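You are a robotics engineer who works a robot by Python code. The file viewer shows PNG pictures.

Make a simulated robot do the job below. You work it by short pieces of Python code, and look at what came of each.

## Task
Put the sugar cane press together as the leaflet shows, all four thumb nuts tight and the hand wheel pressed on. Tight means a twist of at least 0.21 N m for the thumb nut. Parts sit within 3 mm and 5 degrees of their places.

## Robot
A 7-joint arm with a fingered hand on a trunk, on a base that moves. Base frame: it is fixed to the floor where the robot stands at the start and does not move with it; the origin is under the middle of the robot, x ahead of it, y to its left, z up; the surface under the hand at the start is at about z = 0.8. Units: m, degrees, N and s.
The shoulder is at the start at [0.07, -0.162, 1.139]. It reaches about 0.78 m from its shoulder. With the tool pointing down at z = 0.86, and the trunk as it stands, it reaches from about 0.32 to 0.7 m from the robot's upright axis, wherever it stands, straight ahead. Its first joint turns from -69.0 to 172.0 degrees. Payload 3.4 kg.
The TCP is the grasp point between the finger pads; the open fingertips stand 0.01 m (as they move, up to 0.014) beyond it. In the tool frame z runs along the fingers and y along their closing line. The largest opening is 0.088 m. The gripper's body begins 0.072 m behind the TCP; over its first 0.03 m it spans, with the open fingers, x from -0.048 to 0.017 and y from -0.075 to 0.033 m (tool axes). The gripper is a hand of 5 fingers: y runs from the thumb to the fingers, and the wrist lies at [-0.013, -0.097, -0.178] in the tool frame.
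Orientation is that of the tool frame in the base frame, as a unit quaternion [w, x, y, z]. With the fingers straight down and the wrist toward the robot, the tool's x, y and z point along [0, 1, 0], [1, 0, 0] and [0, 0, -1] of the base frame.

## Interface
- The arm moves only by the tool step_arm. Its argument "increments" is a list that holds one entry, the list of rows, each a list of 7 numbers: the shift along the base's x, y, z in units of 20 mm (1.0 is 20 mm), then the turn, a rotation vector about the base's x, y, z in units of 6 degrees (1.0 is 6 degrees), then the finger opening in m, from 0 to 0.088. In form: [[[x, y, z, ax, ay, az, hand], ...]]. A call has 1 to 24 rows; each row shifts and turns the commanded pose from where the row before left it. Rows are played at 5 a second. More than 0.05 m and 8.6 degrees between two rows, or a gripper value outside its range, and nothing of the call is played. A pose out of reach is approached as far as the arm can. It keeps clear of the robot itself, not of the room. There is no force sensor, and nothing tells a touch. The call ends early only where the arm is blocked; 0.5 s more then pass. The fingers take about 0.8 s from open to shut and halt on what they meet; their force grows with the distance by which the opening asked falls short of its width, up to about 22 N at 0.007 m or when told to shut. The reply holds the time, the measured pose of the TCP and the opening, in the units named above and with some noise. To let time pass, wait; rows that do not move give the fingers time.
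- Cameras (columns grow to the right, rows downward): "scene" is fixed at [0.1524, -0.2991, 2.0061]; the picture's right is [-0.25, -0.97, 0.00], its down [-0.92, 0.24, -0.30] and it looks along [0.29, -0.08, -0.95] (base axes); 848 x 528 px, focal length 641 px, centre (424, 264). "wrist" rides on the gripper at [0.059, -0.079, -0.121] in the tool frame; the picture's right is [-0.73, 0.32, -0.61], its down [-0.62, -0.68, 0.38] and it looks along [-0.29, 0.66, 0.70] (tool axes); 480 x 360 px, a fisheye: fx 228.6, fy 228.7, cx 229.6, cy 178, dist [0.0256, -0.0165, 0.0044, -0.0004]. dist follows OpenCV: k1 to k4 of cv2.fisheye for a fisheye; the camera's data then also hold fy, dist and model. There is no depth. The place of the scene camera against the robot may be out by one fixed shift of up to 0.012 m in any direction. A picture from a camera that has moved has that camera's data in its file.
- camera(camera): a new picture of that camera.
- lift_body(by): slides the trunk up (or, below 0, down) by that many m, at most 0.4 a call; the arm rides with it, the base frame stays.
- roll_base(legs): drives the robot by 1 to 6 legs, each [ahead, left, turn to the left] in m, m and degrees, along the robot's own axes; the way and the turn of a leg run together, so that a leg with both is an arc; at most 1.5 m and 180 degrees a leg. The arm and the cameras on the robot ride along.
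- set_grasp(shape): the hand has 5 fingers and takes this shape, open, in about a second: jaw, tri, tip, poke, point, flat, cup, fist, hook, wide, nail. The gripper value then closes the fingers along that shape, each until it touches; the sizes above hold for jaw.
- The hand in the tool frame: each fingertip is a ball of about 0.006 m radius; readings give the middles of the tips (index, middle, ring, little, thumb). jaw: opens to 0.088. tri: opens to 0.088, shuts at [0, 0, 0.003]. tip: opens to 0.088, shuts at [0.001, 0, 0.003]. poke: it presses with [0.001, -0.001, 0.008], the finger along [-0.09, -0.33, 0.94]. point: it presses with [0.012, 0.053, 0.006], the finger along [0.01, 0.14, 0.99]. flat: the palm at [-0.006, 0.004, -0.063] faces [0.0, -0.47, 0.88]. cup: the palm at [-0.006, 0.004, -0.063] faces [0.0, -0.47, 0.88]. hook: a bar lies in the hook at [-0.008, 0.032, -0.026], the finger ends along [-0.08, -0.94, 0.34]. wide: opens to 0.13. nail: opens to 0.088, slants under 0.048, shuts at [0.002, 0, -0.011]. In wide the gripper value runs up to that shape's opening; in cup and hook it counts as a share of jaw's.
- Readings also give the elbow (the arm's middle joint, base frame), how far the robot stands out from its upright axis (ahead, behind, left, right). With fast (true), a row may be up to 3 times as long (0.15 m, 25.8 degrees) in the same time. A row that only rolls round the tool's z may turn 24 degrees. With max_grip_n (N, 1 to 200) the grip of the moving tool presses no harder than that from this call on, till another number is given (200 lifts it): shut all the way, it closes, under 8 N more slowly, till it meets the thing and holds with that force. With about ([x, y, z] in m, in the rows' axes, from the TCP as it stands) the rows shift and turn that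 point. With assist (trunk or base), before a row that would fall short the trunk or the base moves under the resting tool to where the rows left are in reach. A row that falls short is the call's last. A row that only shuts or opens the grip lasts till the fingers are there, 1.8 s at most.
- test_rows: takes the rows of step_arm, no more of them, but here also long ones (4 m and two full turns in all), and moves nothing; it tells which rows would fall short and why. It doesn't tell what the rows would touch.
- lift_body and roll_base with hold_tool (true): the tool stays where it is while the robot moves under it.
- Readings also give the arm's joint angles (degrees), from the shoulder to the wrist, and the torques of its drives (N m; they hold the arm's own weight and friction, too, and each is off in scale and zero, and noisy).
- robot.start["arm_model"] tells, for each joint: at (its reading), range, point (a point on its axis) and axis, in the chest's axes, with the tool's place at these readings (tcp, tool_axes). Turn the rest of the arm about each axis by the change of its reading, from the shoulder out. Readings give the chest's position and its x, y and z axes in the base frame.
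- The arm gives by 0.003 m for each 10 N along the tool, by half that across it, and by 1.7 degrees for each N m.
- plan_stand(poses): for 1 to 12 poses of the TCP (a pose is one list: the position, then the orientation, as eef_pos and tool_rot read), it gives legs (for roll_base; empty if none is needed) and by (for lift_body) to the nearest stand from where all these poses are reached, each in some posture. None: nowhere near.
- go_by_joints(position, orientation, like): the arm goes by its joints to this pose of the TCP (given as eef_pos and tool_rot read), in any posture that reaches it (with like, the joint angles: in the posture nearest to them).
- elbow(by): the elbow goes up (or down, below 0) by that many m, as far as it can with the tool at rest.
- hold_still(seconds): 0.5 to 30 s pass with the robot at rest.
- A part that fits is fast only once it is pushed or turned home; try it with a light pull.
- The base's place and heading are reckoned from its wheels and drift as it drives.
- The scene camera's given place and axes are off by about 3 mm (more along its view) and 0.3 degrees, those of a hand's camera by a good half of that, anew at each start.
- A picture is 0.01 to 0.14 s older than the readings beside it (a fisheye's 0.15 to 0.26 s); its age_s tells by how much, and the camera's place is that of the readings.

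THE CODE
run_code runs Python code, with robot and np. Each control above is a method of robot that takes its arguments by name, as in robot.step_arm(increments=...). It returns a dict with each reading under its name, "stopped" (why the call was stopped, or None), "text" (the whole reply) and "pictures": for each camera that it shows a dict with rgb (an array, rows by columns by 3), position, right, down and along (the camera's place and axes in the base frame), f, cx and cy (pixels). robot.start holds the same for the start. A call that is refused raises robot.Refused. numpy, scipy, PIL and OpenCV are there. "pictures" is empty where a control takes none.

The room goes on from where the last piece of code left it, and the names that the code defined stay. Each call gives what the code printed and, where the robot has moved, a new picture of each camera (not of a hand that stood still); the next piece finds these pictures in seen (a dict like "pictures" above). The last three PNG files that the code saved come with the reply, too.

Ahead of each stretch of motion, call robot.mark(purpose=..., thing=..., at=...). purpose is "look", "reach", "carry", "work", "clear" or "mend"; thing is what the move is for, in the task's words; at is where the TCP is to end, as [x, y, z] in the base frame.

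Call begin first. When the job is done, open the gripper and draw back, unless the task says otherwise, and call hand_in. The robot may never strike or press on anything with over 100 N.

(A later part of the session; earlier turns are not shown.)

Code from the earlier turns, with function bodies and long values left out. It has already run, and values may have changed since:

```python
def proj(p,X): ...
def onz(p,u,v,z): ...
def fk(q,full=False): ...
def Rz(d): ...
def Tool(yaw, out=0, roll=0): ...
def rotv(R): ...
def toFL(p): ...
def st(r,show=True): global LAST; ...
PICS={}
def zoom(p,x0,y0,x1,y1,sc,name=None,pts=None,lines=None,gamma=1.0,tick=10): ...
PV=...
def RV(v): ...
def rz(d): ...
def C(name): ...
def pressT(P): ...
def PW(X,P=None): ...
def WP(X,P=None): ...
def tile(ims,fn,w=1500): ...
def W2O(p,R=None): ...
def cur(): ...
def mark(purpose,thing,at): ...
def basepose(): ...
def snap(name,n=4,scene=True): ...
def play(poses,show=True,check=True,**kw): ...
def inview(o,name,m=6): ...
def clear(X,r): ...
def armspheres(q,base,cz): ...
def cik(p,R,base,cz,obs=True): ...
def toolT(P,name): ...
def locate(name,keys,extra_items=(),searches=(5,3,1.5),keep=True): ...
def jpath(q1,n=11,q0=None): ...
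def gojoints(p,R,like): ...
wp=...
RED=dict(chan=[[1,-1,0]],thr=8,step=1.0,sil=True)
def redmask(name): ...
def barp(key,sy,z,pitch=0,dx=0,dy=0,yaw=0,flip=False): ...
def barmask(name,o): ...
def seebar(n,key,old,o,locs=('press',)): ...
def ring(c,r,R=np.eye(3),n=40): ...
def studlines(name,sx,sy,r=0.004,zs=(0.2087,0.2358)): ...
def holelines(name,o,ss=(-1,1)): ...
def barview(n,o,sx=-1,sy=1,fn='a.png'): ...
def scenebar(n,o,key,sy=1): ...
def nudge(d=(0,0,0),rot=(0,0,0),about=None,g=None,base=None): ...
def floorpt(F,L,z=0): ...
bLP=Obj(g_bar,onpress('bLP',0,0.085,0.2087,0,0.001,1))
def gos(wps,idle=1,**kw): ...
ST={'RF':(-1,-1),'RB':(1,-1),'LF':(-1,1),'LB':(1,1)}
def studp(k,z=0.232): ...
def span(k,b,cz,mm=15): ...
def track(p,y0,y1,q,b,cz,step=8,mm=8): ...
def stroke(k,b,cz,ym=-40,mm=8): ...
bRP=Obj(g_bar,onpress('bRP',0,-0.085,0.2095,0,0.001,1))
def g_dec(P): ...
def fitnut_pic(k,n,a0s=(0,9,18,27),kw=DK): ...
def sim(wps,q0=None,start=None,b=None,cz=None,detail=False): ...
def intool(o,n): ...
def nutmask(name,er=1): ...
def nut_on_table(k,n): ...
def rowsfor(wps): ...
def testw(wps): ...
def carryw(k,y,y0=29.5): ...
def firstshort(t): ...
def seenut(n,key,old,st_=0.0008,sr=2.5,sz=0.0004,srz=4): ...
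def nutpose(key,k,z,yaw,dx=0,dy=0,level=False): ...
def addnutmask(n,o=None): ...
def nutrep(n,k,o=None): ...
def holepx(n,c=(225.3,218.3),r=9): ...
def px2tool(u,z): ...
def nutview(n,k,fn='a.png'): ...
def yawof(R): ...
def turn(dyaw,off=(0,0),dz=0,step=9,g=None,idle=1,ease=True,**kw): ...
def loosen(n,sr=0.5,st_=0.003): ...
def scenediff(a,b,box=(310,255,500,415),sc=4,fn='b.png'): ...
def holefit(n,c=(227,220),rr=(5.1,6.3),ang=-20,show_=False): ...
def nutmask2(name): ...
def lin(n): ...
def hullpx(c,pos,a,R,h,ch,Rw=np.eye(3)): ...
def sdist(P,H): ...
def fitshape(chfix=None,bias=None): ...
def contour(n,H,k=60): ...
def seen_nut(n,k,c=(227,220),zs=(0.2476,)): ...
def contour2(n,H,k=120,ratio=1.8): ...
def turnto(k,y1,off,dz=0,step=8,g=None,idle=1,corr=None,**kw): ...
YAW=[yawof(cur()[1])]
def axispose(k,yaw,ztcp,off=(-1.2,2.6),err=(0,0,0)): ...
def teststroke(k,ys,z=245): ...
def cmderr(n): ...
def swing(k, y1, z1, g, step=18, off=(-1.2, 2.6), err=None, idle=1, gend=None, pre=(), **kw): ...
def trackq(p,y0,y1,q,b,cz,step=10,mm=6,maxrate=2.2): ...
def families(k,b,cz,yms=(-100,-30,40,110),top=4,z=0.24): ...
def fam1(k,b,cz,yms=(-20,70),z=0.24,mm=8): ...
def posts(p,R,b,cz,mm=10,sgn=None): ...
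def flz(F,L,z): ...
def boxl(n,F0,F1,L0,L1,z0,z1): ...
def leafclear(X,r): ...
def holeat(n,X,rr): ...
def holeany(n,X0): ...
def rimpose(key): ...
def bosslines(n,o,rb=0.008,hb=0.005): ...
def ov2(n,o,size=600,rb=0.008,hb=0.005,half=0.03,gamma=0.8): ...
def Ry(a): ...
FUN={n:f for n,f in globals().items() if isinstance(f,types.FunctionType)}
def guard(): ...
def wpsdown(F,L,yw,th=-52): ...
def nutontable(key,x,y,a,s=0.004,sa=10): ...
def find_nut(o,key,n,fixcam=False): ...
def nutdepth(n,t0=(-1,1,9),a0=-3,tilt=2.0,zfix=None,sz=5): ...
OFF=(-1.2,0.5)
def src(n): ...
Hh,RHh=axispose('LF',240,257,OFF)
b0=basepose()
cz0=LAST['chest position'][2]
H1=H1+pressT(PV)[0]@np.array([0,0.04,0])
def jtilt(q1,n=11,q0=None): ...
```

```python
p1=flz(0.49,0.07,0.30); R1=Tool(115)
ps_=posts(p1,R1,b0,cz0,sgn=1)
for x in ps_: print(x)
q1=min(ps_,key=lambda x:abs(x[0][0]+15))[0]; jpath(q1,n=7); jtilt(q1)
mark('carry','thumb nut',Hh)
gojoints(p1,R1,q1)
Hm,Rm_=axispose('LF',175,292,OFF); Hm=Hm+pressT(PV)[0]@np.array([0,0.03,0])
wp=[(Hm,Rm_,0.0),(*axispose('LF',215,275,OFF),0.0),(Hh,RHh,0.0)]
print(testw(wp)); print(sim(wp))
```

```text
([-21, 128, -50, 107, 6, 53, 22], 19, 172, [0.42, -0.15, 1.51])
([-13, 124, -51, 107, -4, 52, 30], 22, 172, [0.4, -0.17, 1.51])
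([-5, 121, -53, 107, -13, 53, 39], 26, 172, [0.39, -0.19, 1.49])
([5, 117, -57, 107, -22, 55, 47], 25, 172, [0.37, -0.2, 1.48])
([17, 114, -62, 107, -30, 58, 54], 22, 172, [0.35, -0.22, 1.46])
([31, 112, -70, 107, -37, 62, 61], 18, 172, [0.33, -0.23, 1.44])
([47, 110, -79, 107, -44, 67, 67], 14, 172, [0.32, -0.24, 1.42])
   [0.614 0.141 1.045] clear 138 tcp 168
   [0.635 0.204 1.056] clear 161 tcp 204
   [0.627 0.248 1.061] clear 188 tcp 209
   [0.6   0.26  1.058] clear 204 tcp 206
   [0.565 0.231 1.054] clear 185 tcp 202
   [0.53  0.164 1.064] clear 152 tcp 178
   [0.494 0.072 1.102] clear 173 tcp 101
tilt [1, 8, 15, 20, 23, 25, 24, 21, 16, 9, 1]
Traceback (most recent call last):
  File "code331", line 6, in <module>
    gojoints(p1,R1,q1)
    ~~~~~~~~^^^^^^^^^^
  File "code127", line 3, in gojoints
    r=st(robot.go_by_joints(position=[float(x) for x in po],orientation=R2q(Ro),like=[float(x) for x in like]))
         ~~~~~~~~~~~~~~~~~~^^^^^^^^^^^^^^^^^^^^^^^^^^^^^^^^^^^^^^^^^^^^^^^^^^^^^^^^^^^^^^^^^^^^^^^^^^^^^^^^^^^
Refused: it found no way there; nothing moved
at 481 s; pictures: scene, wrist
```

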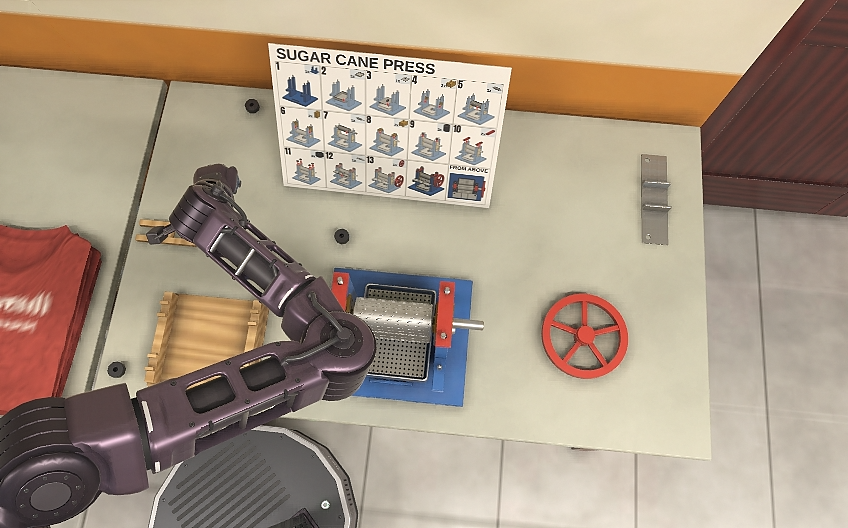

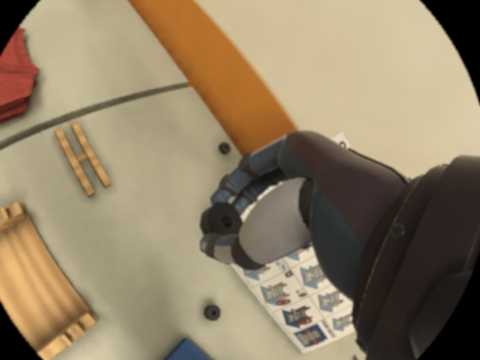

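```python
q0=np.array(LAST['joint angles'],float)
def jstats(q1,n=21,q0=None):
    q0=np.array(LAST['joint angles'] if q0 is None else q0,float); b=basepose(); cz=LAST['chest position'][2]; P=[]; cl=1; tl_=0; lf=1
    for s in np.linspace(0,1,n):
        q=np.radians(q0+(np.array(q1)-q0)*s); p,R=fk(q); p=Rz(b[2])@p+[b[0],b[1],cz]; X,r,pts=armspheres(q,b,cz); P.append(p); cl=min(cl,clear(X,r),clear(p[None],np.array([0.05]))); tl_=max(tl_,np.degrees(np.arccos(-R[2,2]))); lf=min(lf,leafclear(X,r))
    P=np.array(P); dev=np.linalg.norm(P-np.linspace(P[0],P[-1],n),axis=1).max()
    return dict(dev=round(dev*1e3),sink=round((min(P[0,2],P[-1,2])-P[:,2].min())*1e3),clear=round(cl*1e3),tilt=round(tl_),leaf=round(lf*1e3))
cands=[]
for F_,L_,z_ in [(0.50,0.08,0.30),(0.55,0.10,0.28),(0.47,0.03,0.32)]:
    for yaw in (20,50,80,110):
        p_=flz(F_,L_,z_)
        for x in posts(p_,Tool(yaw),b0,cz0,sgn=1,mm=14):
            s=jstats(x[0]); cands.append((s['dev'],F_,L_,z_,yaw,x[0],s))
cands.sort(key=lambda c:c[0])
for c_ in cands[:25]: print(c_[1:])
```

```text
(0.55, 0.1, 0.28, 110, [-42, 130, -38, 93, 21, 59, 19], {'dev': 108, 'sink': 32, 'clear': 118, 'tilt': 16, 'leaf': 285})
(0.55, 0.1, 0.28, 80, [-35, 130, -47, 102, 43, 48, 23], {'dev': 109, 'sink': 41, 'clear': 121, 'tilt': 6, 'leaf': 301})
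(0.55, 0.1, 0.28, 80, [-28, 126, -47, 102, 33, 44, 30], {'dev': 112, 'sink': 30, 'clear': 120, 'tilt': 9, 'leaf': 300})
(0.55, 0.1, 0.28, 110, [-37, 126, -36, 93, 13, 57, 26], {'dev': 115, 'sink': 19, 'clear': 121, 'tilt': 19, 'leaf': 285})
(0.55, 0.1, 0.28, 80, [-20, 122, -48, 102, 23, 41, 39], {'dev': 118, 'sink': 16, 'clear': 121, 'tilt': 13, 'leaf': 299})
(0.55, 0.1, 0.28, 50, [-11, 123, -57, 115, 56, 25, 29], {'dev': 123, 'sink': 23, 'clear': 128, 'tilt': 3, 'leaf': 309})
(0.55, 0.1, 0.28, 50, [-1, 120, -61, 115, 41, 19, 41], {'dev': 125, 'sink': 12, 'clear': 122, 'tilt': 6, 'leaf': 309})
(0.55, 0.1, 0.28, 110, [-31, 121, -34, 93, 3, 56, 34], {'dev': 125, 'sink': 4, 'clear': 124, 'tilt': 23, 'leaf': 286})
(0.55, 0.1, 0.28, 50, [-20, 127, -55, 115, 66, 31, 21], {'dev': 126, 'sink': 32, 'clear': 124, 'tilt': 5, 'leaf': 309})
(0.55, 0.1, 0.28, 80, [-11, 118, -50, 102, 11, 39, 49], {'dev': 130, 'sink': 0, 'clear': 122, 'tilt': 17, 'leaf': 300})
(0.5, 0.08, 0.3, 80, [-23, 132, -59, 114, 42, 46, 17], {'dev': 131, 'sink': 32, 'clear': 111, 'tilt': 7, 'leaf': 309})
(0.55, 0.1, 0.28, 50, [11, 117, -66, 115, 17, 16, 62], {'dev': 135, 'sink': 0, 'clear': 127, 'tilt': 12, 'leaf': 308})
(0.5, 0.08, 0.3, 80, [-15, 129, -61, 114, 32, 41, 25], {'dev': 136, 'sink': 23, 'clear': 102, 'tilt': 9, 'leaf': 308})
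(0.55, 0.1, 0.28, 110, [-25, 117, -34, 93, -6, 56, 41], {'dev': 137, 'sink': 0, 'clear': 121, 'tilt': 25, 'leaf': 287})
(0.5, 0.08, 0.3, 50, [1, 128, -72, 125, 57, 24, 21], {'dev': 142, 'sink': 18, 'clear': 105, 'tilt': 3, 'leaf': 309})
(0.5, 0.08, 0.3, 50, [12, 126, -75, 125, 42, 19, 34], {'dev': 142, 'sink': 0, 'clear': 114, 'tilt': 6, 'leaf': 309})
(0.5, 0.08, 0.3, 110, [-22, 128, -49, 106, 9, 52, 24], {'dev': 142, 'sink': 7, 'clear': 108, 'tilt': 20, 'leaf': 304})
(0.5, 0.08, 0.3, 80, [-6, 126, -63, 114, 21, 38, 35], {'dev': 143, 'sink': 8, 'clear': 104, 'tilt': 13, 'leaf': 308})
(0.5, 0.08, 0.3, 50, [-9, 130, -69, 125, 67, 31, 14], {'dev': 145, 'sink': 28, 'clear': 106, 'tilt': 7, 'leaf': 309})
(0.55, 0.1, 0.28, 80, [-1, 114, -54, 102, -2, 39, 60], {'dev': 146, 'sink': 0, 'clear': 119, 'tilt': 21, 'leaf': 300})
(0.5, 0.08, 0.3, 50, [-18, 133, -66, 125, 73, 38, 9], {'dev': 148, 'sink': 33, 'clear': 110, 'tilt': 9, 'leaf': 309})
(0.55, 0.1, 0.28, 110, [-18, 113, -34, 93, -15, 57, 49], {'dev': 151, 'sink': 0, 'clear': 124, 'tilt': 29, 'leaf': 289})
(0.5, 0.08, 0.3, 50, [23, 125, -80, 125, 18, 15, 57], {'dev': 153, 'sink': 0, 'clear': 109, 'tilt': 12, 'leaf': 309})
(0.5, 0.08, 0.3, 110, [-14, 124, -50, 106, 0, 51, 33], {'dev': 154, 'sink': 0, 'clear': 108, 'tilt': 23, 'leaf': 304})
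(0.47, 0.03, 0.32, 110, [-20, 133, -63, 109, 16, 56, 9], {'dev': 154, 'sink': 28, 'clear': 80, 'tilt': 17, 'leaf': 307})
at 481 s; pictures: none, as the robot has not moved
```

```python
mark('carry','thumb nut',Hh)
done=None
for c_ in [cands[i] for i in (4,9,7,6,17,19,15)]:
    try:
        gojoints(flz(*c_[1:4]),Tool(c_[4]),c_[5]); done=c_; break
    except robot.Refused as e: print(c_[1:6],e)
print(done)
```

```text
(0.55, 0.1, 0.28, 80, [-20, 122, -48, 102, 23, 41, 39]) it found no way there; nothing moved
(0.55, 0.1, 0.28, 80, [-11, 118, -50, 102, 11, 39, 49]) it found no way there; nothing moved
t 484.3 stop None pos [0.5537, -0.1069, 1.0813] q [0.0, -0.164, 0.986, 0.003] w 0.0205 
  j [-28.4, 120.4, -34.4, 94.2, 0.3, 55.3, 36.5] tau [5.9, 10.7, 2.42, -1.44, 0.22, 0.31, 0.06] elb [0.4418, -0.1676, 1.4734] base [0.1235, 0.1692, 23.4] cz 1.359
  err mm [ 0.5  0.3 -0.4] deg [0.34 0.06 0.11]
(125, 0.55, 0.1, 0.28, 110, [-31, 121, -34, 93, 3, 56, 34], {'dev': 125, 'sink': 4, 'clear': 124, 'tilt': 23, 'leaf': 286})
at 484 s; pictures: scene, wrist
```

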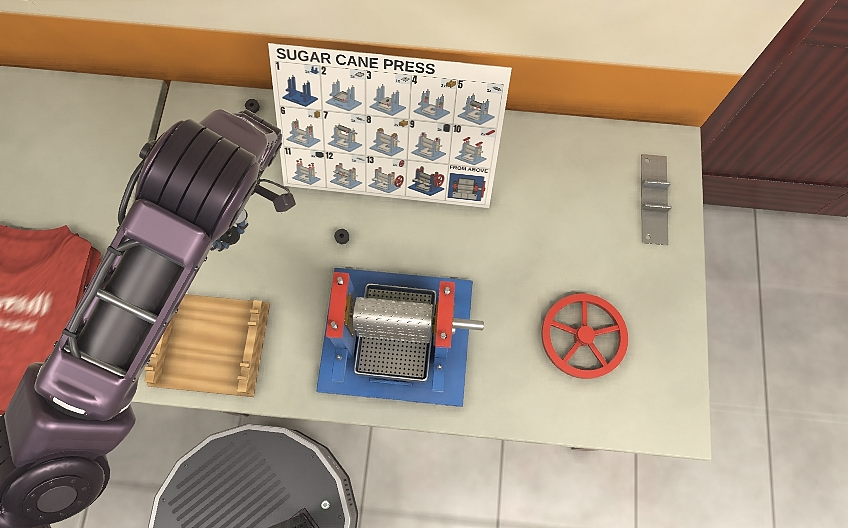

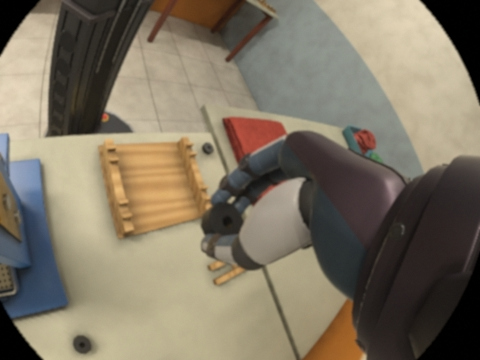

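```python
Hm,Rm_=axispose('LF',175,285,OFF); Hm=Hm+pressT(PV)[0]@np.array([0.03,0.06,0])
wp=[(Hm,Rm_,0.0),(*axispose('LF',220,275,OFF),0.0),(Hh,RHh,0.0)]
t_=testw(wp); print(t_); print(sim(wp))
if t_.startswith('every row'):
    gos(wp,idle=1,v=0.03,w=8); YAW[0]=240; snap('173')
    addnutmask('173'); seen_nut('173','LF'); im=nutdepth('173'); print(cmderr('173'))
```

```text
every row is in reach
fingertips at the last pose, as now bent (base frame): [[0.393, -0.24, 1.056], [0.378, -0.235, 1.056], [0.377, -0.21, 1.114], [0.369, -0.205, 1.118], [0.402, -0.21, 1.057]]
(array([ -44.5543,  135.0401,  -50.6712,  131.9671, -122.0383,   28.3109,   26.8828]), {'m': 8, 'c': 108, 'e': 0, 'l': 317})
t 488.2 stop None pos [0.3934, -0.2256, 1.0603] q [-0.002, 0.964, -0.267, -0.001] w 0.0203 
  j [-37.1, 131.6, -52.3, 133.0, -119.3, 34.7, 21.1] tau [4.79, 7.42, -0.8, 0.35, -0.03, 0.5, 0.03] elb [0.4683, -0.1261, 1.4989] base [0.1235, 0.1692, 23.4] cz 1.359
  rows 18 err mm [ 0.1 -1.3  1.6] deg [0.25 0.05 0.26]
W173tx=3.6(0.3)  W173ty=0.3(0.3)  W173tz=0.6(0.4)
  rot [ 0.37 -0.12 -0.28] W173:534/0.63 W173:241/0.39 W173:149/0.89
 hole px [227.2 221.6] 1.0 tool(z=-2) [-3.   1.9] TCP [  4.6   1.2 258. ] yaw -120.2
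 if top at 247.6: off [-6.5 -7.2] | per mm lower [-0.63 -0.57] | nearest to axis at z 258.9 off [ 0.6 -0.7]
173 in hand [-2.   0.4  6.5 -1.1 -2.  -1.6] sd z 0.8 32 rms 0.16 boss bottom [-33.8  86.1 246.7]
[3.2984 0.9261 0.9908]
at 488 s; pictures: scene, wrist
```

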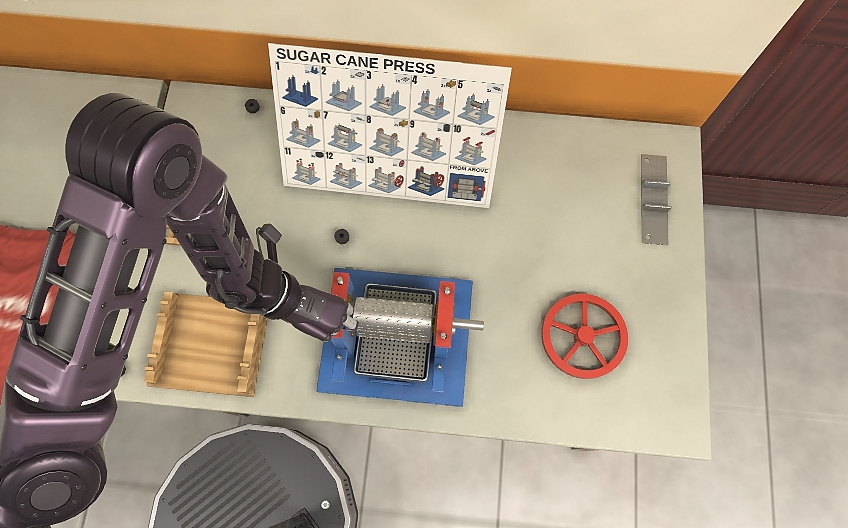

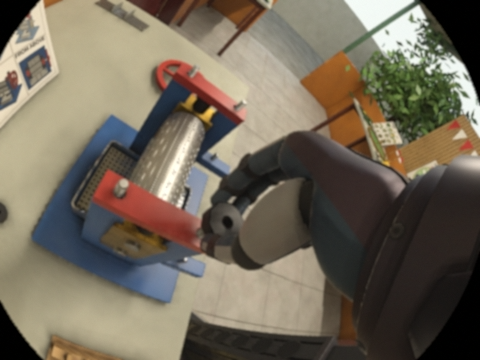

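```python
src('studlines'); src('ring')
cc=C('W173')
def nutlines(cc,Xtop,R_=np.eye(3)):
    a=np.linspace(0,2*np.pi,37); out=[]
    for r,dz in [(0.0046,0),(0.0149,0),(0.0149,-0.0112),(0.00775,-0.016)]:
        out.append(proj(cc,Xtop+np.c_[r*np.cos(a),r*np.sin(a),0*a+dz]@R_.T))
    return out
def stl(cc,k):
    a=np.linspace(0,2*np.pi,25); return [proj(cc,studp(k,z)+np.c_[0.004*np.cos(a),0.004*np.sin(a),0*a]) for z in (0.2363,0.221)]
a_=zoom(PICS['W173'],180,190,260,270,10,gamma=0.7,tick=0)
b_=zoom(PICS['W173'],180,190,260,270,10,lines=stl(cc,'LF')+nutlines(cc,PW([-0.0338,0.0861,0.2627])),gamma=0.7,tick=0)
tile([a_,b_],'c.png',1600)
```

```text
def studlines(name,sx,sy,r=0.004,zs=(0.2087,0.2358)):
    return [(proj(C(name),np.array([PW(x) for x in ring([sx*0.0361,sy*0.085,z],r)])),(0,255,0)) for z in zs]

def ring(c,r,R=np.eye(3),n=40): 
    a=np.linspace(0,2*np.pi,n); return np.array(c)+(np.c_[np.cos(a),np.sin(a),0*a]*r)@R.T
at 488 s; pictures: c.png
```

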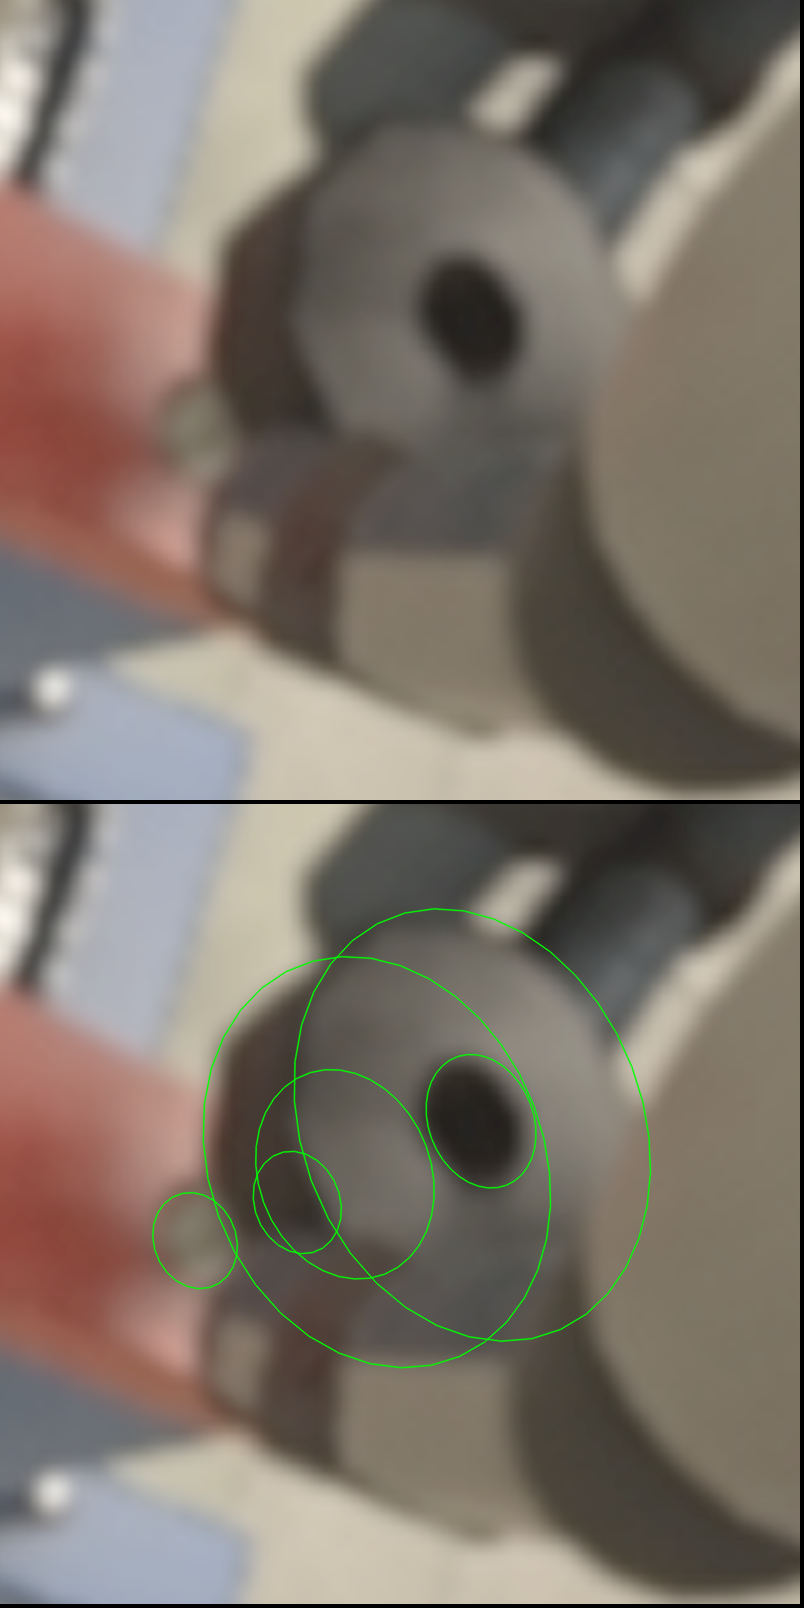

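```python
def seen2(n,k,c=(227,221),ztop=252.3,quiet=False):
    addnutmask(n); loosen(n,0.3,0.003); locate('W'+n,['press'],extra_items=[(o,'W'+n,RED) for o in(bLP,bRP) if inview(o,'W'+n)],searches=(5,3,2,1.5),keep=False)
    u,s=holefit(n,c); R,t=toolT(PV,'W'+n); cc=C('W'+n); s0=np.array([ST[k][0]*0.0361,ST[k][1]*0.085])
    print(' hole px',u,s,'TCP',((WP(t)-[*s0,0])*1e3).round(1),'yaw',round(yawof(R)%360,1),'cmd z',round(WP(cur()[0])[2]*1e3,1),'w',LAST['gripper_width'])
    P=lambda z:(WP(onz(cc,u[0],u[1],PW([0,0,z*1e-3])[2]))[:2]-s0)*1e3
    a=P(ztop); d=P(ztop-1)-a; zc=ztop+(a@d)/(d@d)
    print(' if top at %.1f: off'%ztop,a.round(1),'| per mm lower',d.round(2),'| nearest to axis at top z',round(zc,1),'off',P(zc).round(1)); return u
FUN['seen2']=seen2
w_=nudge((-1.5,-0.4,-9.5)); w0=nudge((-1.5,-0.4,-4))
mark('carry','thumb nut',w_[0])
gos([w0,w_],idle=2,v=0.004,v0=0.004,vend=0.002,blend=0.002); snap('174'); seen2('174','LF'); im=nutdepth('174')
```

```text
t 489.3 stop None pos [0.3905, -0.2228, 1.0517] q [-0.002, 0.964, -0.268, -0.001] w 0.0206 
  j [-37.7, 129.4, -50.8, 132.6, -120.2, 36.7, 22.2] tau [3.96, 7.36, -0.27, -0.1, 0.05, 0.04, -0.07] elb [0.4682, -0.1358, 1.489] base [0.1235, 0.1692, 23.4] cz 1.3591
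  rows 5 err mm [-1.3  1.3  2.5] deg [0.25 0.05 0.15]
W174tx=3.6(0.3)  W174ty=0.2(0.3)  W174tz=0.5(0.4)
  rot [ 0.24  0.12 -0.18] W174:404/0.51 W174:236/0.52 W174:173/0.76
 hole px [227.4 221.6] 1.0 TCP [  3.2   2.7 249.4] yaw 240.0 cmd z 247.5 w 0.0206
 if top at 252.3: off [0.4 1.8] | per mm lower [-0.63 -0.57] | nearest to axis at top z 250.5 off [-0.7  0.8]
174 in hand [-2.6  1.8  7.8  0.6 -1.1 -3.3] sd z 0.9 34 rms 0.3 boss bottom [-35.9  86.2 236.8]
at 489 s; pictures: scene, wrist
```

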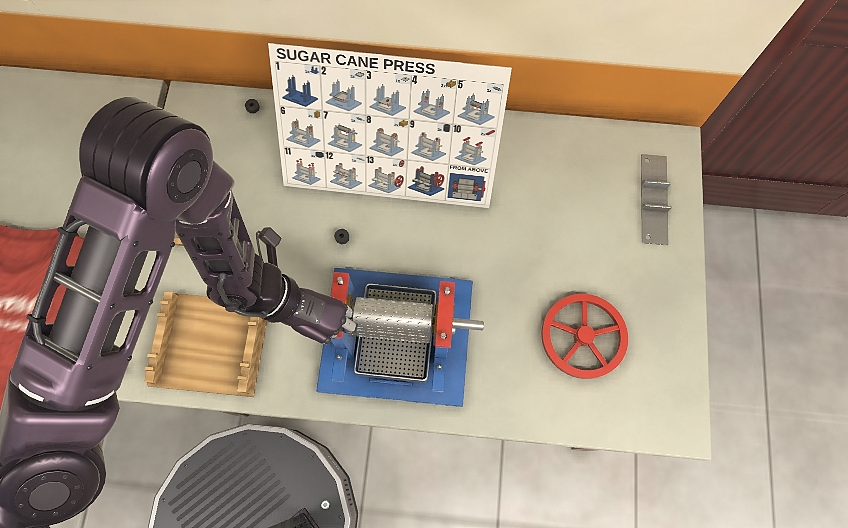

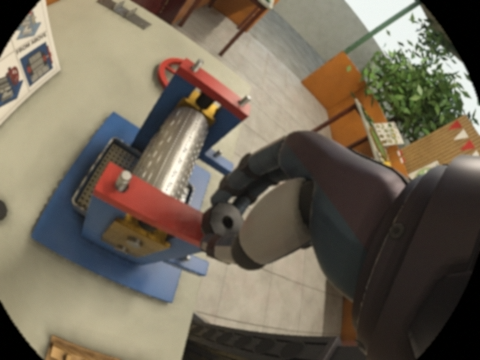

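```python
w_=nudge((-0.3,-1.9,0.5))
gos([w_],idle=2,v=0.002,v0=0.002,vend=0.002,blend=0.001); snap('175'); seen2('175','LF'); im=nutdepth('175')
```

```text
t 490.2 stop None pos [0.3913, -0.2254, 1.0483] q [-0.002, 0.964, -0.268, -0.001] w 0.0194 
  j [-37.6, 129.0, -51.2, 132.4, -120.7, 36.7, 22.3] tau [4.74, 8.3, -0.35, 0.2, 0.05, 0.38, 0.01] elb [0.4666, -0.1329, 1.4887] base [0.1235, 0.1692, 23.4] cz 1.359
  rows 3 err mm [ 0.5  0.3 -1.4] deg [0.25 0.05 0.15]
W175tx=5.1(0.3)  W175ty=-0.6(0.3)  W175tz=0.5(0.4)
  rot [ 0.18  0.14 -0.22] W175:541/0.64 W175:240/0.62 W175:172/0.71
 hole px [227.2 221.6] 1.0 TCP [  3.2   0.2 247.6] yaw 240.0 cmd z 248.0 w 0.0194
 if top at 252.3: off [1.7 0.4] | per mm lower [-0.63 -0.57] | nearest to axis at top z 250.5 off [ 0.6 -0.6]
175 in hand [-2.9  2.2  8.8  1.9 -0.4 -2.4] sd z 1.0 33 rms 0.31 boss bottom [-36.2  83.5 234. ]
at 490 s; pictures: scene, wrist
```

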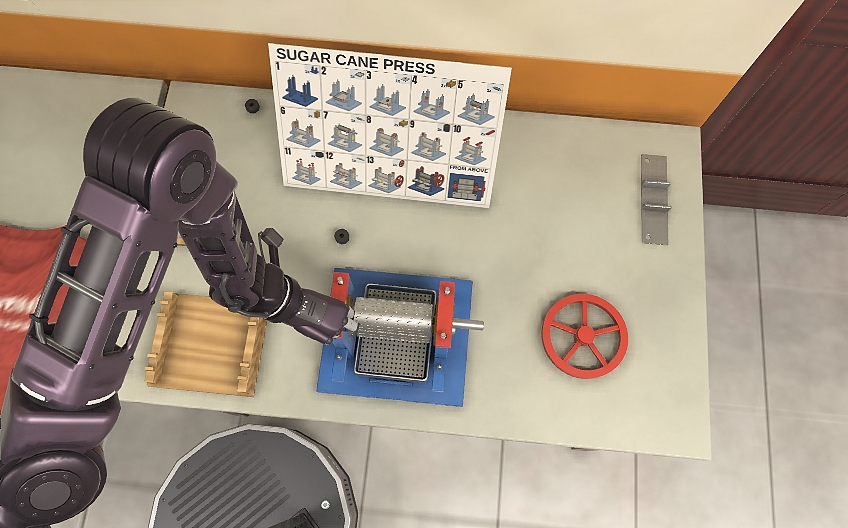

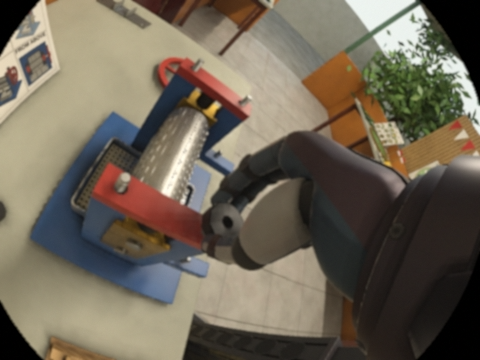

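```python
w_=nudge((-0.4,0.2,-3.0))
mark('work','thumb nut',w_[0])
gos([w_],idle=2,v=0.002,v0=0.002,vend=0.002,blend=0.001); snap('176'); seen2('176','LF'); im=nutdepth('176')
```

```text
t 491.1 stop None pos [0.3897, -0.2251, 1.0467] q [-0.002, 0.964, -0.268, -0.001] w 0.0194 
  j [-37.8, 128.4, -50.8, 132.1, -120.9, 37.1, 22.5] tau [4.44, 8.29, -0.48, 0.21, 0.02, 0.41, 0.01] elb [0.4636, -0.1365, 1.4842] base [0.1235, 0.1692, 23.4] cz 1.359
  rows 4 err mm [-0.8  0.3  0. ] deg [0.25 0.05 0.15]
W176tx=3.1(0.3)  W176ty=-0.1(0.3)  W176tz=0.7(0.4)
  rot [ 0.25  0.12 -0.06] W176:491/0.63 W176:239/0.55 W176:174/0.77
 hole px [226.6 221.4] 0.99 TCP [  2.8   0.4 245.3] yaw 240.0 cmd z 245.0 w 0.0194
 if top at 252.3: off [3.2 2. ] | per mm lower [-0.62 -0.57] | nearest to axis at top z 247.9 off [ 0.4 -0.5]
176 in hand [-2.8  2.7  9.6 -2.  -0.3 -3.4] sd z 0.9 34 rms 0.23 boss bottom [-36.7  83.  230.8]
at 491 s; pictures: scene, wrist
```

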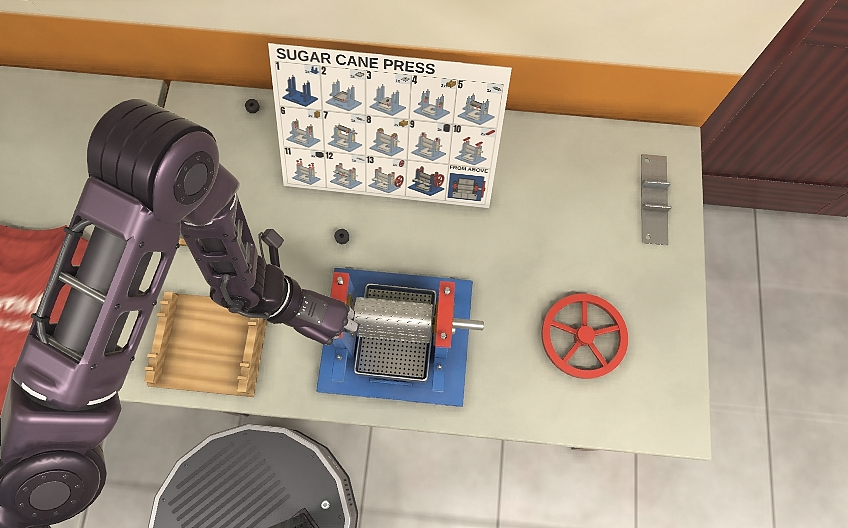

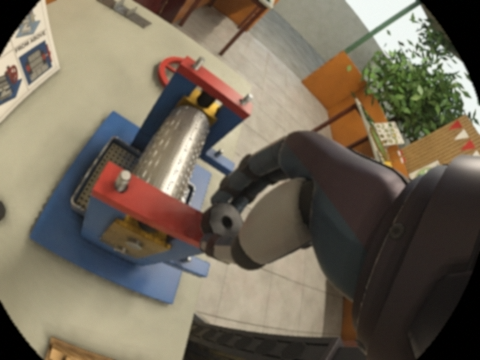

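```python
w_=nudge((-0.2,0.2,-4.0))
gos([w_],idle=2,v=0.002,v0=0.002,vend=0.002,blend=0.001); snap('177'); seen2('177','LF'); im=nutdepth('177')
```

```text
t 492.0 stop None pos [0.3904, -0.2251, 1.043] q [-0.002, 0.964, -0.268, -0.001] w 0.0194 
  j [-38.2, 127.7, -50.2, 131.7, -120.8, 37.6, 22.4] tau [4.62, 7.96, -0.47, 0.04, -0.02, 0.34, 0.01] elb [0.4634, -0.1395, 1.4822] base [0.1235, 0.1692, 23.4] cz 1.359
  rows 4 err mm [0.  0.1 0.3] deg [0.25 0.05 0.15]
W177tx=3.7(0.3)  W177ty=0.0(0.3)  W177tz=2.0(0.4)
  rot [ 0.24  0.18 -0.1 ] W177:466/0.65 W177:238/0.54 W177:175/0.73
 hole px [226.6 221.4] 1.0 TCP [  3.2   0.7 242.5] yaw 240.0 cmd z 241.0 w 0.0194
 if top at 252.3: off [5.3 3.9] | per mm lower [-0.62 -0.57] | nearest to axis at top z 244.5 off [ 0.5 -0.5]
177 in hand [-2.9  2.8  9.7 -1.7 -0.1 -3.4] sd z 1.1 33 rms 0.27 boss bottom [-36.3  83.2 227.9]
at 492 s; pictures: scene, wrist
```

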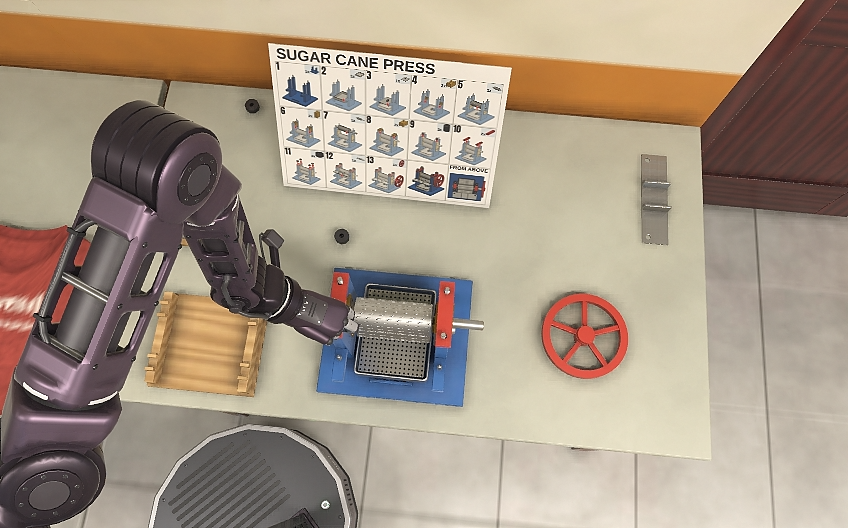

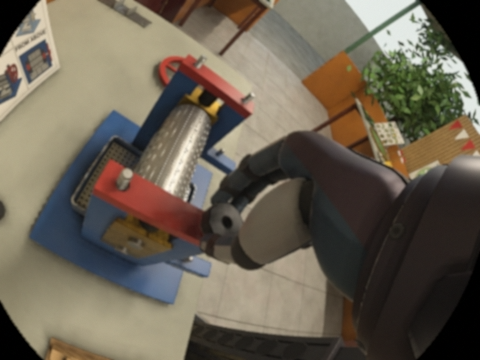

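```python
w_=nudge((0,0,-3.0))
gos([w_],idle=2,v=0.002,v0=0.002,vend=0.002,blend=0.001); snap('178'); seen2('178','LF'); im=nutdepth('178')
```

```text
t 492.9 stop None pos [0.3893, -0.2258, 1.0408] q [-0.001, 0.963, -0.269, -0.001] w 0.0194 
  j [-38.5, 127.1, -49.7, 131.3, -120.9, 38.1, 22.5] tau [4.5, 7.76, 0.22, -0.12, -0.11, 0.05, 0.01] elb [0.4652, -0.1407, 1.4791] base [0.1234, 0.1692, 23.4] cz 1.3584
  rows 4 err mm [-1.1 -0.6  1.1] deg [0.14 0.08 0.01]
W178tx=3.3(0.3)  W178ty=-0.8(0.3)  W178tz=2.2(0.4)
  rot [ 0.26  0.17 -0.22] W178:428/0.59 W178:234/0.60 W178:175/0.61
 hole px [227.2 221.6] 1.0 TCP [  2.5   0.8 240.2] yaw 240.0 cmd z 238.0 w 0.0194
 if top at 252.3: off [5.5 5.2] | per mm lower [-0.63 -0.57] | nearest to axis at top z 243.3 off [-0.1  0.1]
178 in hand [-2.7  3.   9.1 -6.2  1.6 -5.7] sd z 1.1 25 rms 0.47 boss bottom [-36.7  82.8 226.3]
at 493 s; pictures: scene, wrist
```

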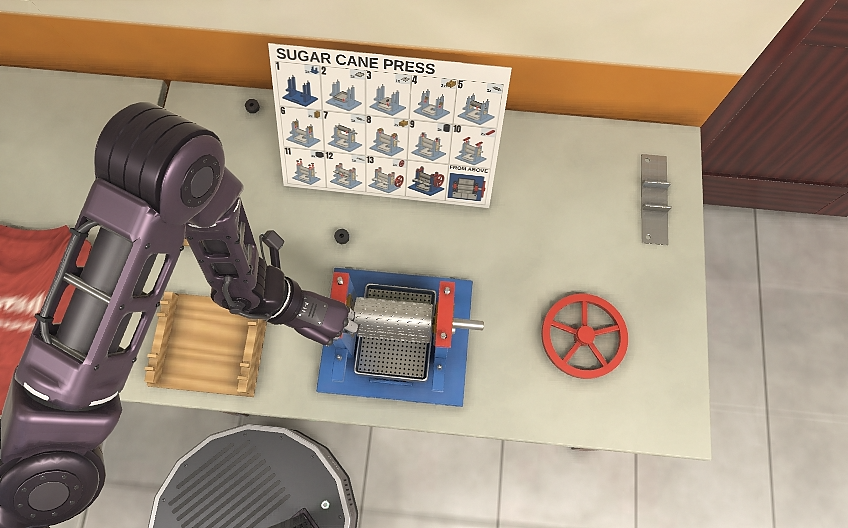

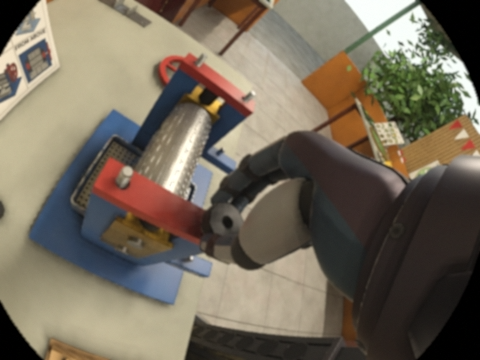

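```python
R_,t_=toolT(PV,'W178'); ax=studp('LF',0.24); OFF=tuple(((R_.T@(ax-t_))[:2]*1e3).round(1)); print(OFF, cmderr('178'))
def axerr(n,k):
    # where the commanded nut axis lies against the stud, and where the seen hand's nut axis lies
    p,R=cur(); Rs,ts=toolT(PV,'W'+n); o=np.array([*OFF,0])*1e-3; s=WP(studp(k))
    print('  cmd axis',((WP(p+R@o)-s)*1e3).round(1)[:2],'seen hand axis',((WP(ts+Rs@o)-s)*1e3).round(1)[:2],'tilt',np.degrees(pressT(PV)[0].T@np.cross([0,0,-1],Rs[:,2])).round(1)[:2])
axerr('178','LF')
mark('work','thumb nut',cur()[0])
turnto('LF',120,OFF,dz=-1.0,step=8,idle=1); snap('179'); seen2('179','LF',ztop=242); axerr('179','LF')
```

```text
(np.float64(-2.3), np.float64(1.2)) [3.6057 2.3947 2.1941]
  cmd axis [-3.6 -2.4] seen hand axis [ 0. -0.] tilt [ 0.3 -0.1]
t 496.5 stop None pos [0.3843, -0.2264, 1.0402] q [0.001, -0.252, 0.968, 0.003] w 0.02 
  j [-7.4, 113.9, -79.5, 96.0, -3.2, 54.9, 1.8] tau [1.47, 11.7, 0.34, -2.62, -0.07, -0.26, -0.03] elb [0.3838, -0.2123, 1.4569] base [0.1235, 0.1692, 23.4] cz 1.361
  rows 17 err mm [-2.1  0.8  1.5] deg [ 0.36 -0.03  0.41]
W179tx=3.7(0.4)  W179ty=0.3(0.4)  W179tz=0.6(0.3)
  rot [-0.42  0.58  0.91] W179:307/0.42 W179:229/0.65
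 hole px [230.2 219.8] 0.77 TCP [ -0.9  -3.5 238.2] yaw 121.6 cmd z 237.0 w 0.02
 if top at 242.0: off [-1.3  1.4] | per mm lower [-0.21  0.85] | nearest to axis at top z 243.9 off [-0.9 -0.2]
  cmd axis [-3.6 -2.4] seen hand axis [-0.5 -1. ] tilt [ 0.1 -0.3]
at 496 s; pictures: scene, wrist
```

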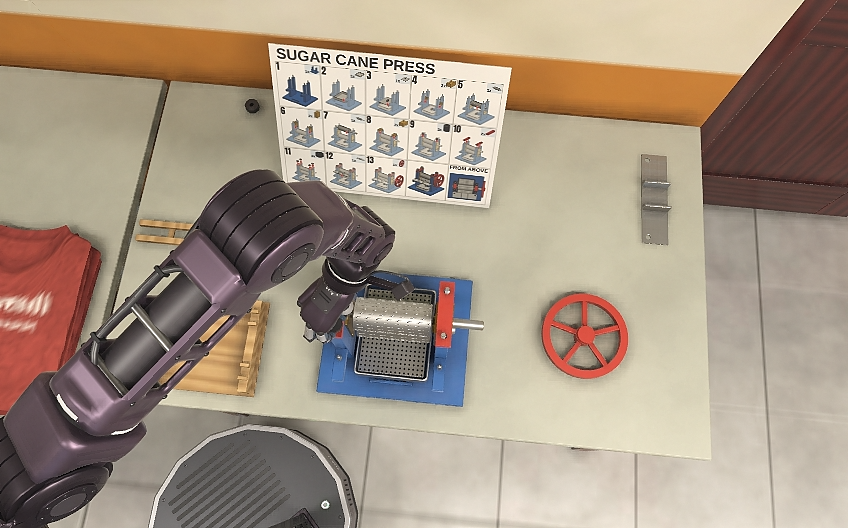

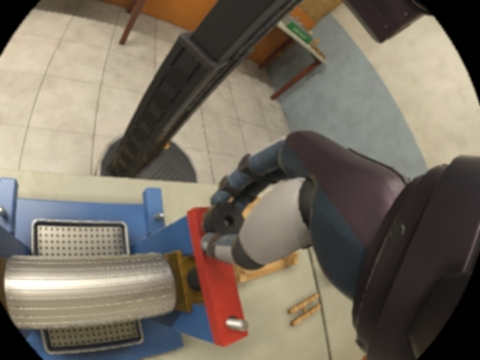

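```python
ims=[zoom(PICS['W'+n],190,190,260,260,7,gamma=0.55,tick=0) for n in ('173','177','178','179')]
sc_=zoom(PICS['S179'],290,290,370,370,6,gamma=0.8,tick=0)
tile(ims+[sc_],'c.png',1500)
```

```text
at 496 s; pictures: c.png
```

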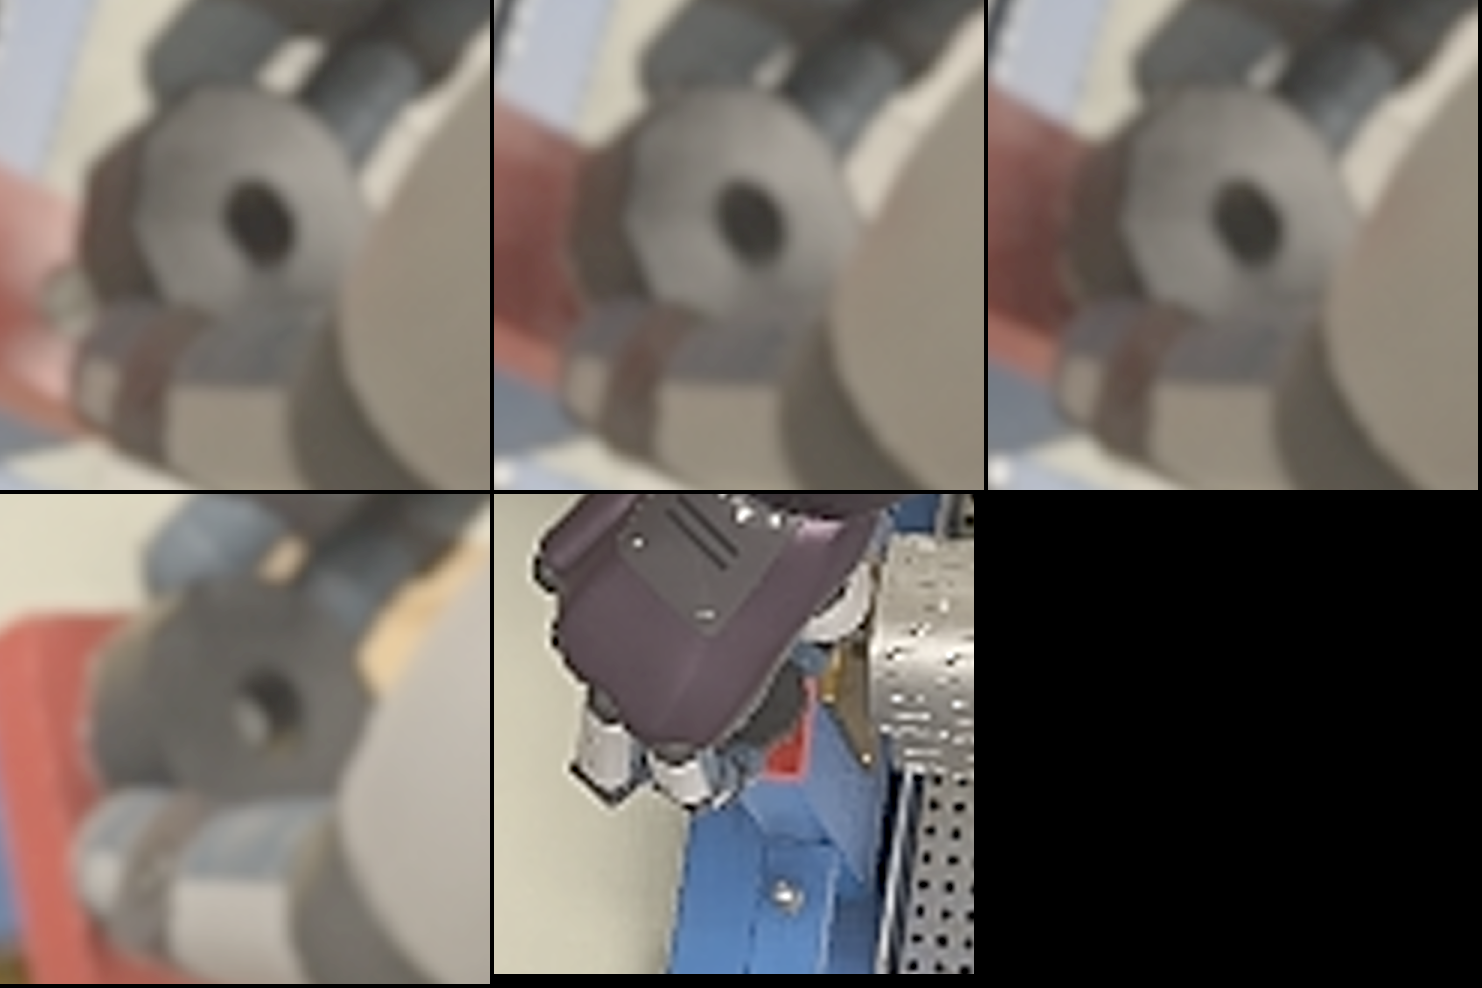

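```python
turnto('LF',-10,OFF,dz=-0.5,step=8,idle=1); snap('180'); seen2('180','LF',ztop=242); axerr('180','LF')
tile([zoom(PICS['W'+n],190,190,260,260,7,gamma=0.55,tick=0) for n in ('178','179','180')],'c.png',1500)
```

```text
t 500.3 stop None pos [0.3871, -0.221, 1.0399] q [-0.001, 0.772, 0.636, 0.001] w 0.0203 
  j [22.1, 120.1, -118.5, 128.6, 120.1, 44.4, -13.0] tau [-3.64, 9.43, -1.41, -1.07, 0.42, -0.1, -0.15] elb [0.307, -0.231, 1.4782] base [0.1235, 0.1692, 23.4] cz 1.3612
  rows 19 err mm [0.  1.5 1.7] deg [ 0.16 -0.02  0.19]
W180tx=0.4(0.7)  W180ty=-0.6(0.4)  W180tz=-1.8(0.5)
  rot [-0.88 -0.06  0.27] W180:336/0.90 W180:16/0.26 W180:94/0.56
 hole px [229.8 220. ] 0.73 TCP [ -4.2   0.7 236.3] yaw 350.9 cmd z 236.5 w 0.0203
 if top at 242.0: off [-2.1 -1.4] | per mm lower [ 0.8  -0.39] | nearest to axis at top z 240.5 off [-1. -2.]
  cmd axis [-3.6 -2.4] seen hand axis [-2.6 -1.3] tilt [ 0.4 -0.6]
at 500 s; pictures: scene, wrist, c.png
```

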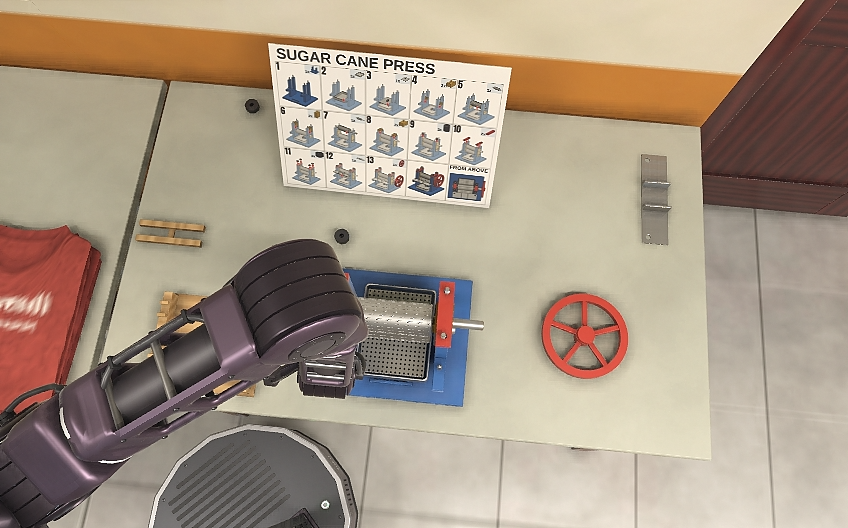

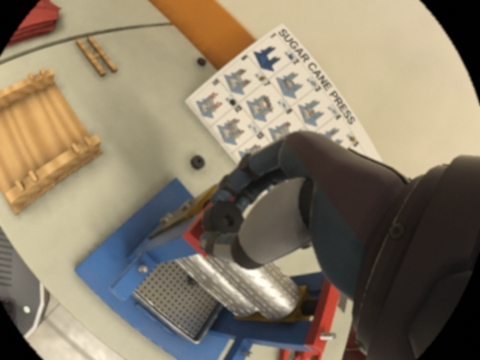

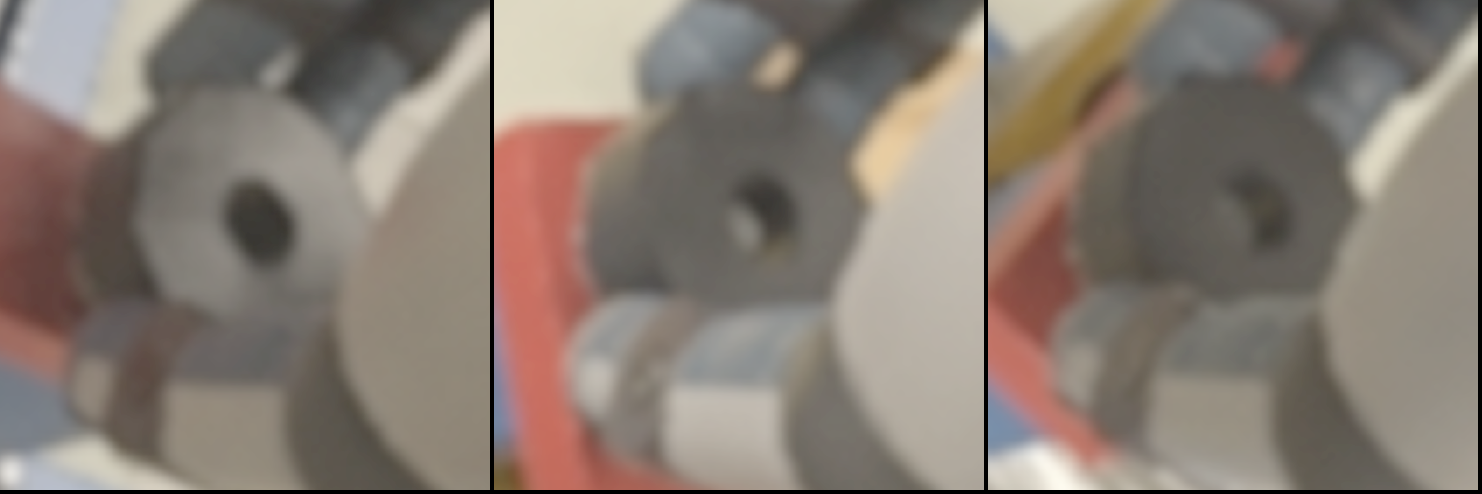

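```python
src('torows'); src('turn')
p,R=cur(); pre=[(*W2O(p+[0,0,0.0015],R),0.05)]*2
OFFn=(-0.8,0.5)
def swingrows(k,y1,z1,g,off,err,step=8,idle=1,dz0=1.5,gend=None,nopen=2):
    p,R=cur(); y0=YAW[0]; dy=y1-y0; o=np.array([off[0],off[1],0])*1e-3; p=p+[0,0,dz0*1e-3]; c0=p+R@o
    p1,R1=axispose(k,y1,z1,off,err); c1=p1+R1@o
    n=int(np.ceil(abs(dy)/step)); w=np.ones(n+1); w[0]=w[-1]=0.5; ss=np.cumsum(w)/w.sum(); rv=rotv(Tool(y0)@R.T); ps=[(*W2O(p,R),g)]*nopen
    for s in ss:
        Rs=rz(dy*s)@RV(rv*min(1,2*s))@R; ps.append((*W2O(c0+(c1-c0)*s-Rs@o,Rs),g))
    if gend is not None: ps[-1]=(*ps[-1][:2],gend)
    return ps+[ps[-1]]*idle
FUN['swingrows']=swingrows
ps=swingrows('LF',242,238.5,0.05,OFFn,(3.5,1.5,0.5),step=8.2); print(len(ps))
mark('work','thumb nut',axispose('LF',242,238.5,OFFn)[0])
play(ps); YAW[0]=242; OFF=OFFn; snap('181'); seen2('181','LF',ztop=242); axerr('181','LF')
tile([zoom(PICS['W'+n],190,190,260,260,7,gamma=0.55,tick=0) for n in ('178','180','181')],'c.png',1500)
```

```text
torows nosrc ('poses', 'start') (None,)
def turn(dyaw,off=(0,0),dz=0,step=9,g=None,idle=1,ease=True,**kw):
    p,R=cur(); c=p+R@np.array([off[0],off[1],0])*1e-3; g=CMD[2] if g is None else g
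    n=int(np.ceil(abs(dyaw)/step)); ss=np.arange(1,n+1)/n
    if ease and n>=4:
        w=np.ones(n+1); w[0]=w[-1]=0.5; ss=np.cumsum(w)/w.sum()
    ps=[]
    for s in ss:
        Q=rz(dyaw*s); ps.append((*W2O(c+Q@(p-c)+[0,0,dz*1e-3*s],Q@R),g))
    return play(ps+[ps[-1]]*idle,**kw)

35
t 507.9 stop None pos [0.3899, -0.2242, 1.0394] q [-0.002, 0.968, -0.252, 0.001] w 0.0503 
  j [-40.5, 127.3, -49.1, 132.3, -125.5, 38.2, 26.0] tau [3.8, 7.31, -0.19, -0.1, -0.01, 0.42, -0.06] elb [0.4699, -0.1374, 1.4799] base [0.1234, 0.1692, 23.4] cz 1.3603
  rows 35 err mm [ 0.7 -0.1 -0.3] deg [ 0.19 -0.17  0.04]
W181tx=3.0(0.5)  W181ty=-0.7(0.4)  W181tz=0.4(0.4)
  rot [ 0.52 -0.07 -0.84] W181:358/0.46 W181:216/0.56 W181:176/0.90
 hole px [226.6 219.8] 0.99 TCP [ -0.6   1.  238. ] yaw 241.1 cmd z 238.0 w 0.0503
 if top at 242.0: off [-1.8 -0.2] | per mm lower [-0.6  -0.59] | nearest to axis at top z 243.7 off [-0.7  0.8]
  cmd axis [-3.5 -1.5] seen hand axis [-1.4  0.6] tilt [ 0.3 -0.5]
at 508 s; pictures: scene, wrist, c.png
```

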